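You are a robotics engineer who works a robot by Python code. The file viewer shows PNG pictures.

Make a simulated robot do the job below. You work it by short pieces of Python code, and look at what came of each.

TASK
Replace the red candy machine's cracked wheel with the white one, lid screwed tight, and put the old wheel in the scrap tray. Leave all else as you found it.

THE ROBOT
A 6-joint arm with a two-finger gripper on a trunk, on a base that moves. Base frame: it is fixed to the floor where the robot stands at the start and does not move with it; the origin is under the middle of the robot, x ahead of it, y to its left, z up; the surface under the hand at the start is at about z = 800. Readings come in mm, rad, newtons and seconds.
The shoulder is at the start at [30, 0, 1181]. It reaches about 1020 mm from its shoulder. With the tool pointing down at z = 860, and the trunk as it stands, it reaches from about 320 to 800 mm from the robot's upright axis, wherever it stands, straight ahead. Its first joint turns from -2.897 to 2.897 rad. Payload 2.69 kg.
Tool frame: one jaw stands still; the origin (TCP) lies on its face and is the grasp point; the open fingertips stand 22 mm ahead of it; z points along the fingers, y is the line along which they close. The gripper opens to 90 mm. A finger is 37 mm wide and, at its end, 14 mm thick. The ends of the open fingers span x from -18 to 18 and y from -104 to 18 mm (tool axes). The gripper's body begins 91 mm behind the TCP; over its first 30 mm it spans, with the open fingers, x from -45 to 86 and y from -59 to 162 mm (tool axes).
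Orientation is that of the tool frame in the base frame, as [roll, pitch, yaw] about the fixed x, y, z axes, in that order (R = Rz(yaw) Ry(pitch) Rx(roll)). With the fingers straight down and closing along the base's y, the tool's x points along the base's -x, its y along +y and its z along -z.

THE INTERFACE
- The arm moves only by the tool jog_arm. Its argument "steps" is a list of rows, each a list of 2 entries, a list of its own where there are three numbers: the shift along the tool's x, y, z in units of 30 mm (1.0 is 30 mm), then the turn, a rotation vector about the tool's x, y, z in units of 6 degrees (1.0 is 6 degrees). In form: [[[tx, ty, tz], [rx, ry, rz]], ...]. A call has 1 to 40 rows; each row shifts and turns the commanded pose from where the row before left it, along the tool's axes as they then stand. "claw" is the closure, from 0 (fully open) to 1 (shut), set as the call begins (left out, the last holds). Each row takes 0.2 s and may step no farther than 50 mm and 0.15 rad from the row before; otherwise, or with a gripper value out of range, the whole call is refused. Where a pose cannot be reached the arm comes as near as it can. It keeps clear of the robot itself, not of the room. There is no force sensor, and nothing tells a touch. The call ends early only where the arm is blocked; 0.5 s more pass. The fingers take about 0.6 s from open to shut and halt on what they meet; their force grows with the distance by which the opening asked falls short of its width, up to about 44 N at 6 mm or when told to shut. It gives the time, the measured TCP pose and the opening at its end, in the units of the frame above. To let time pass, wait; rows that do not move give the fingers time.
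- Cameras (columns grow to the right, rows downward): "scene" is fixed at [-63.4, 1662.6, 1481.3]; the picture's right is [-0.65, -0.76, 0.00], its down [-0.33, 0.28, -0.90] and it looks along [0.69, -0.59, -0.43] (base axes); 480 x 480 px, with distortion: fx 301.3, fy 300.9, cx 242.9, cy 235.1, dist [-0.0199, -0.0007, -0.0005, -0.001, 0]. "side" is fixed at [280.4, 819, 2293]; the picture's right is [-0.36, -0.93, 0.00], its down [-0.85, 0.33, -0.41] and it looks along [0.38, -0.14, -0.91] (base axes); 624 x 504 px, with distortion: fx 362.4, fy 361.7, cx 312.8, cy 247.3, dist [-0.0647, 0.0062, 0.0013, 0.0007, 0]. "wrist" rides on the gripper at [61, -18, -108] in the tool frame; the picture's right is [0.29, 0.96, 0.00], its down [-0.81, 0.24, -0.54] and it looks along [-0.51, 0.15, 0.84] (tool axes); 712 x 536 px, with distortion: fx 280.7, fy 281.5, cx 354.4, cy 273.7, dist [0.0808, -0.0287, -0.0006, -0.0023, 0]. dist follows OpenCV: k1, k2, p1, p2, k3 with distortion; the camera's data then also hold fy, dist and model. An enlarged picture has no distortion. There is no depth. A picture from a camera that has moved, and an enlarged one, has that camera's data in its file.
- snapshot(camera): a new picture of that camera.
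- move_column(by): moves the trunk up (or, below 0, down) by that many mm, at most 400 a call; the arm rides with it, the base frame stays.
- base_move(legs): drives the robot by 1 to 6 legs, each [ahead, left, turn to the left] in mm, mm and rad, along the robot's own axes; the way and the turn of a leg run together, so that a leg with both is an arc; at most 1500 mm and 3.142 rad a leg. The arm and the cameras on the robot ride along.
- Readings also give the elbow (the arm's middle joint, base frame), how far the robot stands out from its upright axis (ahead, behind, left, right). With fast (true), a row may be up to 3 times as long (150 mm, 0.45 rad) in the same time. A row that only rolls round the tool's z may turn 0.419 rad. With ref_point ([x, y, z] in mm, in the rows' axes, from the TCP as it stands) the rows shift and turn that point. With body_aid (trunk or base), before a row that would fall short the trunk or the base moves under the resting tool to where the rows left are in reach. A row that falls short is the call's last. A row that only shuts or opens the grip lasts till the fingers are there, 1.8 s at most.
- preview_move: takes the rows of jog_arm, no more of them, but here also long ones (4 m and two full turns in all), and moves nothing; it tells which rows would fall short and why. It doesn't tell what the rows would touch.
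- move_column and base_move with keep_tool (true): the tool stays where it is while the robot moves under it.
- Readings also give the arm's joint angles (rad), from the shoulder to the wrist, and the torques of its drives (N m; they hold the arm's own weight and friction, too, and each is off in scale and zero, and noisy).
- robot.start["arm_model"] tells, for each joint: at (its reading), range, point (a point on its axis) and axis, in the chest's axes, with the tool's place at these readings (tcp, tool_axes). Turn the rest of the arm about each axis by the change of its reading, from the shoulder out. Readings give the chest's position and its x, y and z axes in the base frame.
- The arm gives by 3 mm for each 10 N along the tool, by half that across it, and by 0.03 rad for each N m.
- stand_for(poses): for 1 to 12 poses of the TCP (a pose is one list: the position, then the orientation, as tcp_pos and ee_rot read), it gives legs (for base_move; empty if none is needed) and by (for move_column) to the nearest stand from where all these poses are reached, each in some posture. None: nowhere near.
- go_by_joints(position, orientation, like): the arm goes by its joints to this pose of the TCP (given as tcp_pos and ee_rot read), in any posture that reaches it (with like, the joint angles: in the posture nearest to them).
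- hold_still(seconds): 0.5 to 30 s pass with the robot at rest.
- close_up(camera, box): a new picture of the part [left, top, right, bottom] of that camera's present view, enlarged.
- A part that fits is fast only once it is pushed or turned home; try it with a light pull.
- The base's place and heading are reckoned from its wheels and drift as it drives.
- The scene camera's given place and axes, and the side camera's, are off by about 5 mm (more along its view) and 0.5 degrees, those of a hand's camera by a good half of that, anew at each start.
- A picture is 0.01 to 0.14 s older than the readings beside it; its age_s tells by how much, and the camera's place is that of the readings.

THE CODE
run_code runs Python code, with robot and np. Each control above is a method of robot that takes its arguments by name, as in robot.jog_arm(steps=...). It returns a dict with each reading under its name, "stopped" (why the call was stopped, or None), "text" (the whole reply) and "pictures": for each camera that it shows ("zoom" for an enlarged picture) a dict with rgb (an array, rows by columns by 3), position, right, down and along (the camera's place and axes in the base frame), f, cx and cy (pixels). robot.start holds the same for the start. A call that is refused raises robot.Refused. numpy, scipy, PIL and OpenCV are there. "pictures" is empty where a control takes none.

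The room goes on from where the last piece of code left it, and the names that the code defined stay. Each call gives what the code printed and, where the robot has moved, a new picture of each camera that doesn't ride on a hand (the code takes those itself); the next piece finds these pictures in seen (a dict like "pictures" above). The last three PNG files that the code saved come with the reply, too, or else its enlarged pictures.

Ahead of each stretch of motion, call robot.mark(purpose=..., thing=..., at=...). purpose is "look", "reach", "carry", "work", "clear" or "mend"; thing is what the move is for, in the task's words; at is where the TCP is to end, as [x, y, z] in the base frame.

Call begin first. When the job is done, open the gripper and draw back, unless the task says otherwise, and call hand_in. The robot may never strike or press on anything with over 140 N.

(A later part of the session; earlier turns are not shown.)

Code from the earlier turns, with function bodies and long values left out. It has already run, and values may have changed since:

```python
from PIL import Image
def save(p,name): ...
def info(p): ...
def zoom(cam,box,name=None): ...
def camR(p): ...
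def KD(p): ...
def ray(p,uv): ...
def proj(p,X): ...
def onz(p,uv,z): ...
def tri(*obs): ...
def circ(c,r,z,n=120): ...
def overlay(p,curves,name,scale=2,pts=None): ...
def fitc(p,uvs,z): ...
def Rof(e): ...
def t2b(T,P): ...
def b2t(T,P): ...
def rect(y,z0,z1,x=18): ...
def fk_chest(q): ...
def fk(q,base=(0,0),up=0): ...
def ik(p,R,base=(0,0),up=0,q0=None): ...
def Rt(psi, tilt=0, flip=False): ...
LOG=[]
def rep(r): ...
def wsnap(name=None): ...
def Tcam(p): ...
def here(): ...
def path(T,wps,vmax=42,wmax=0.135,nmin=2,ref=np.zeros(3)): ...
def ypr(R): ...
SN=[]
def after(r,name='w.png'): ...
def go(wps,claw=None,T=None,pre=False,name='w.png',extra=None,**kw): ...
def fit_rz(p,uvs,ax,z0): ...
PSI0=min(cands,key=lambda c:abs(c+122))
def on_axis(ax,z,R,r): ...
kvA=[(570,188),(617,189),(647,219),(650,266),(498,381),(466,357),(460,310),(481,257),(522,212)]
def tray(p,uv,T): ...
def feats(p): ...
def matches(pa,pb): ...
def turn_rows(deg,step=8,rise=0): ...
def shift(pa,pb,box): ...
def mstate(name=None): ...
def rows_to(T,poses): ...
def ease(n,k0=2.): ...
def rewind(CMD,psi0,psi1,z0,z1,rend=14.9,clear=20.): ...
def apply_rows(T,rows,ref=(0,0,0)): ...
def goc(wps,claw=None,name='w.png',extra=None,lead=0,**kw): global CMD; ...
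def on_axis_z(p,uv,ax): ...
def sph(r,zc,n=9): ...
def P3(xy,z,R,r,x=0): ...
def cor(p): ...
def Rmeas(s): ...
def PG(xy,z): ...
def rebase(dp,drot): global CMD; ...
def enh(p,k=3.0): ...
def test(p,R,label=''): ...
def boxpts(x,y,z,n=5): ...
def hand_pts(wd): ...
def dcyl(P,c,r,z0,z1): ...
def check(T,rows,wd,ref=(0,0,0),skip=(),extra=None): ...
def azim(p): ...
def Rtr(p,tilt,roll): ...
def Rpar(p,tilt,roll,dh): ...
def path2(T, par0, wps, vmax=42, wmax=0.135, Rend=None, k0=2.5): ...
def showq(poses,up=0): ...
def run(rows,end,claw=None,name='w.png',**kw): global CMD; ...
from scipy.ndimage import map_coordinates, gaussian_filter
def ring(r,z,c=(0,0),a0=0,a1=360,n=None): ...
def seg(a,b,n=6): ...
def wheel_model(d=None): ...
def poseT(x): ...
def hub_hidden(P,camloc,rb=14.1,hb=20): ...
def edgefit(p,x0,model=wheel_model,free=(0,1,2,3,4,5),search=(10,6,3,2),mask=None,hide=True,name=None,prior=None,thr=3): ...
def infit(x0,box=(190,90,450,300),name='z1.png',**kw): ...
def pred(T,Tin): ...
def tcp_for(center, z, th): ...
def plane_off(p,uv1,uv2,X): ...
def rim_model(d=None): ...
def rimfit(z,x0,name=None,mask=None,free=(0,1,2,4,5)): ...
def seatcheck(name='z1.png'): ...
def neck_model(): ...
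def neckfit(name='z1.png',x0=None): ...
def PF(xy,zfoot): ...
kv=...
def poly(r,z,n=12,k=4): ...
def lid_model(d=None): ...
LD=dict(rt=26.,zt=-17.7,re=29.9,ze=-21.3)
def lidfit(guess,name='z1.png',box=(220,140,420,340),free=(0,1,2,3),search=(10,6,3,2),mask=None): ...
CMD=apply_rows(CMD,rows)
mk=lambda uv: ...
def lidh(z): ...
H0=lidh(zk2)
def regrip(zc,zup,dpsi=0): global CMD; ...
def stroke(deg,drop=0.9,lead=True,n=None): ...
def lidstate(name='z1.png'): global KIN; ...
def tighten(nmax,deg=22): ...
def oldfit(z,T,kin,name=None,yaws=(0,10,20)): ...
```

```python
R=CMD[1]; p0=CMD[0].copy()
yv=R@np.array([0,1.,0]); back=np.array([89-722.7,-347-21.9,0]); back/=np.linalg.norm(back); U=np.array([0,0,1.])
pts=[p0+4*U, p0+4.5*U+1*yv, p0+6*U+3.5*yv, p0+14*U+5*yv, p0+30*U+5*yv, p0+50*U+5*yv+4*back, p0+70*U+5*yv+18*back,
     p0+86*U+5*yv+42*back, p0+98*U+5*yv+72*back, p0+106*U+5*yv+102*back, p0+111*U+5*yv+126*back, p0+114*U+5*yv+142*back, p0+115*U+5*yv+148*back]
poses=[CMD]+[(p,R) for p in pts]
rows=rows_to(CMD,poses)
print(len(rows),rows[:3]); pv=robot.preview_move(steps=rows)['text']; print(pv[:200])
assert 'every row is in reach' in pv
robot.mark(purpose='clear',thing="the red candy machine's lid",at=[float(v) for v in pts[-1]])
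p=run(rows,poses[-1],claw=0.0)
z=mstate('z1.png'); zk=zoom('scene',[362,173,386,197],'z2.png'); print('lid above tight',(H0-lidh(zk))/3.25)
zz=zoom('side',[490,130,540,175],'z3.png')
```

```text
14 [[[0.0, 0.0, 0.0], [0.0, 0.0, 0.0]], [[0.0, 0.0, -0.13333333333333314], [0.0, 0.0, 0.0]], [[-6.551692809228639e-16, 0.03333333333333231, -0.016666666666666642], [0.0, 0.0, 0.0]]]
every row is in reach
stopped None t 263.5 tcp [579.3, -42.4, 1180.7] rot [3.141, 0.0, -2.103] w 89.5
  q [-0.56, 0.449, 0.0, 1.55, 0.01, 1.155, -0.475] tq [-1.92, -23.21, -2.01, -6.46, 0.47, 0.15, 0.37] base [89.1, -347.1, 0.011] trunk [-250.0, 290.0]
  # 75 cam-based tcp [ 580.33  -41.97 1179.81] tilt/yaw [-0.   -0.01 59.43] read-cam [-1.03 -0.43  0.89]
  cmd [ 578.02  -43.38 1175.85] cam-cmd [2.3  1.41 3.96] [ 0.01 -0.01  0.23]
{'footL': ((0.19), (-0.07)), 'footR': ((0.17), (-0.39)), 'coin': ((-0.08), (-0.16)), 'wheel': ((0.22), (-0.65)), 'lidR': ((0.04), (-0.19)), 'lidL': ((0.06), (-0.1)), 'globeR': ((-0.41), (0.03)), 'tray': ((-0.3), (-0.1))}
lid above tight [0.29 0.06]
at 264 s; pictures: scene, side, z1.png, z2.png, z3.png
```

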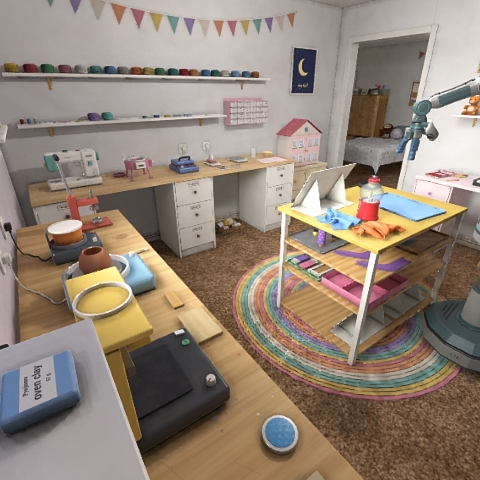

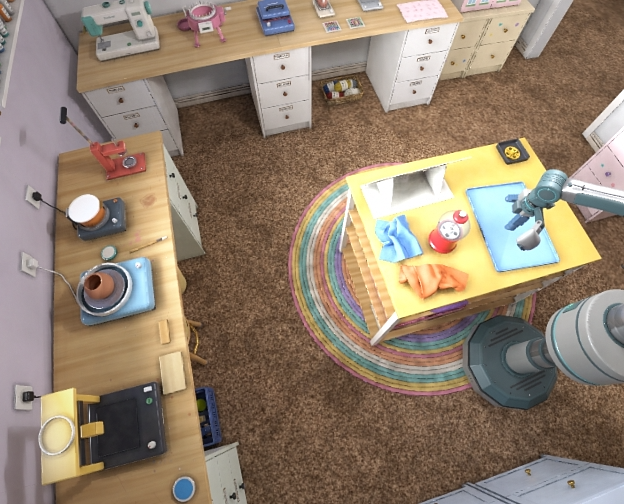

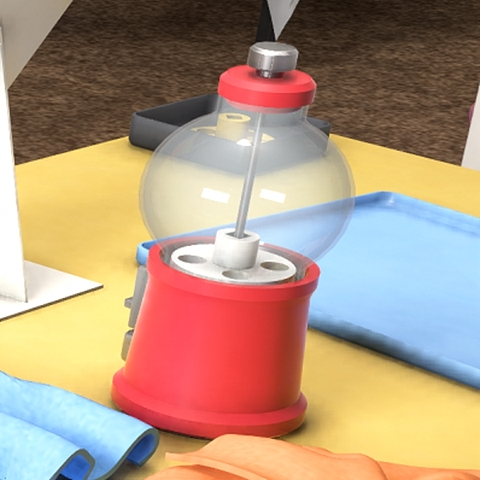

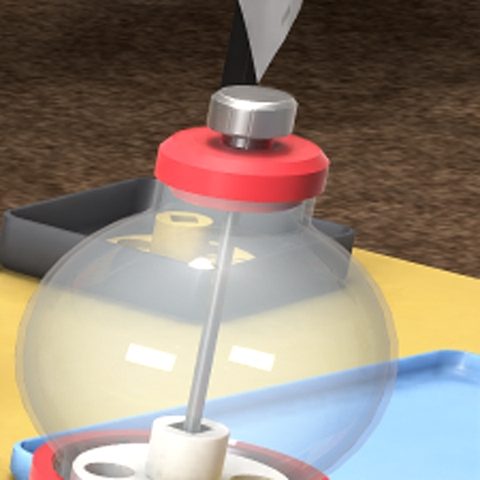

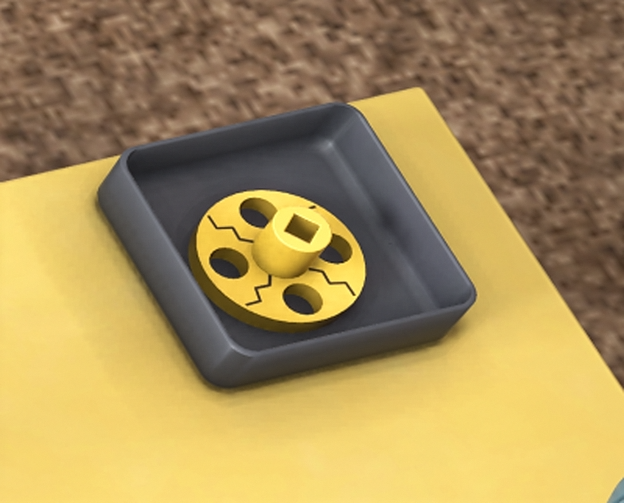

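```python
out=[]
for cam,box in (('side',(330,120,620,350)),('scene',(260,150,480,380))):
    a0=robot.start['pictures'][cam]['rgb']; a1=seen[cam]['rgb']
    d=np.abs(gaussian_filter(a0.astype(float),(.7,.7,0))-gaussian_filter(a1.astype(float),(.7,.7,0))).max(2)
    dd=np.repeat(np.clip(d*4,0,255).astype(np.uint8)[...,None],3,2)
    ims=[Image.fromarray(v).crop(box) for v in (a0,a1,dd)]
    w_,h_=ims[0].size; im=Image.new('RGB',(w_*3,h_))
    for i,v in enumerate(ims): im.paste(v,(i*w_,0))
    im.resize((w_*6,h_*2),Image.LANCZOS).save(f'cmp_{cam}.png')
Image.fromarray(SN[-1]['p']['rgb']).save('w.png')
```

```text
at 264 s; pictures: cmp_side.png, cmp_scene.png, w.png
```

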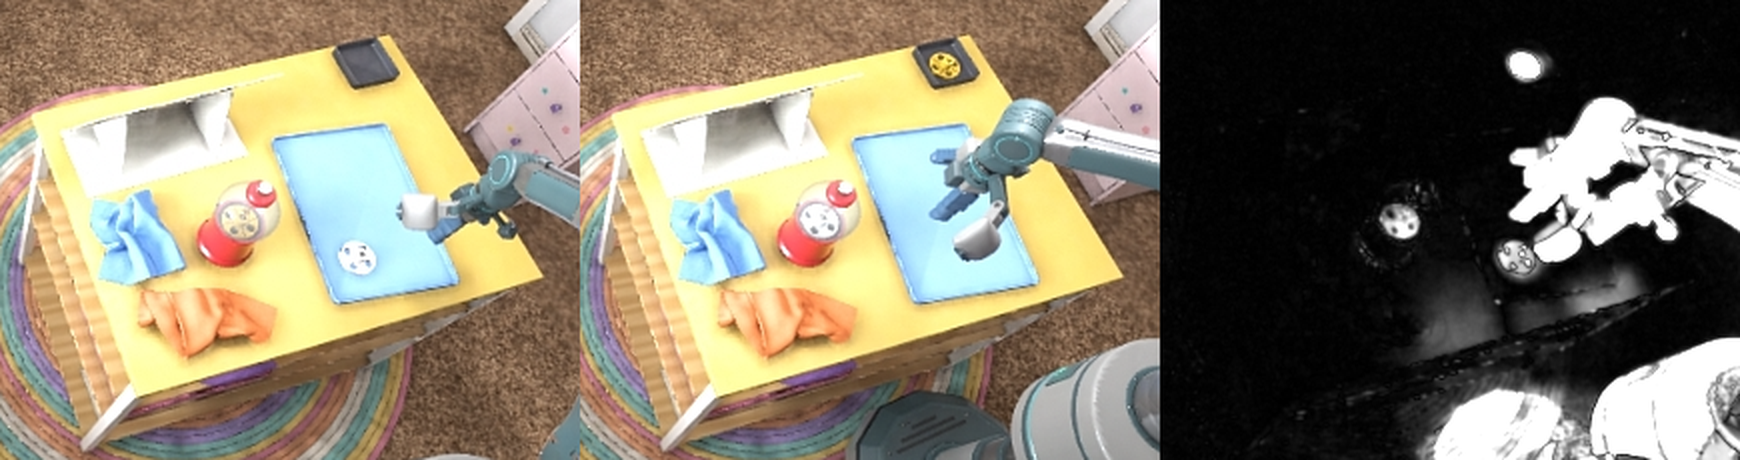

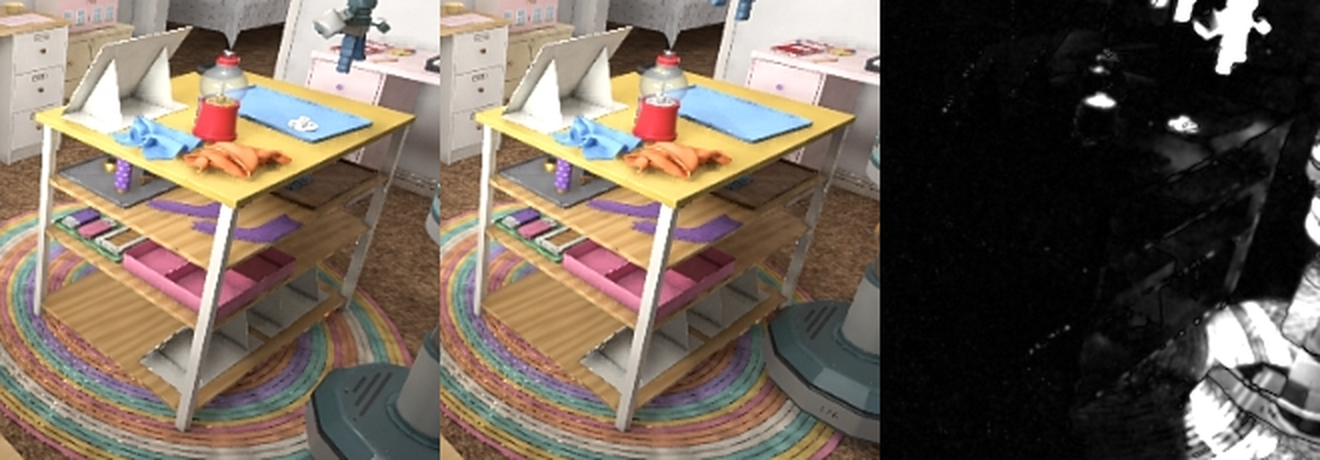

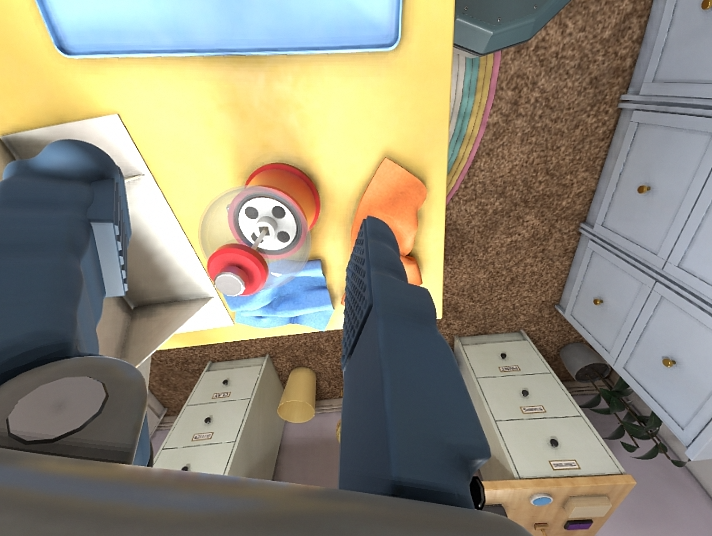

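Request:
hand_in()

```text
Handed in.
```

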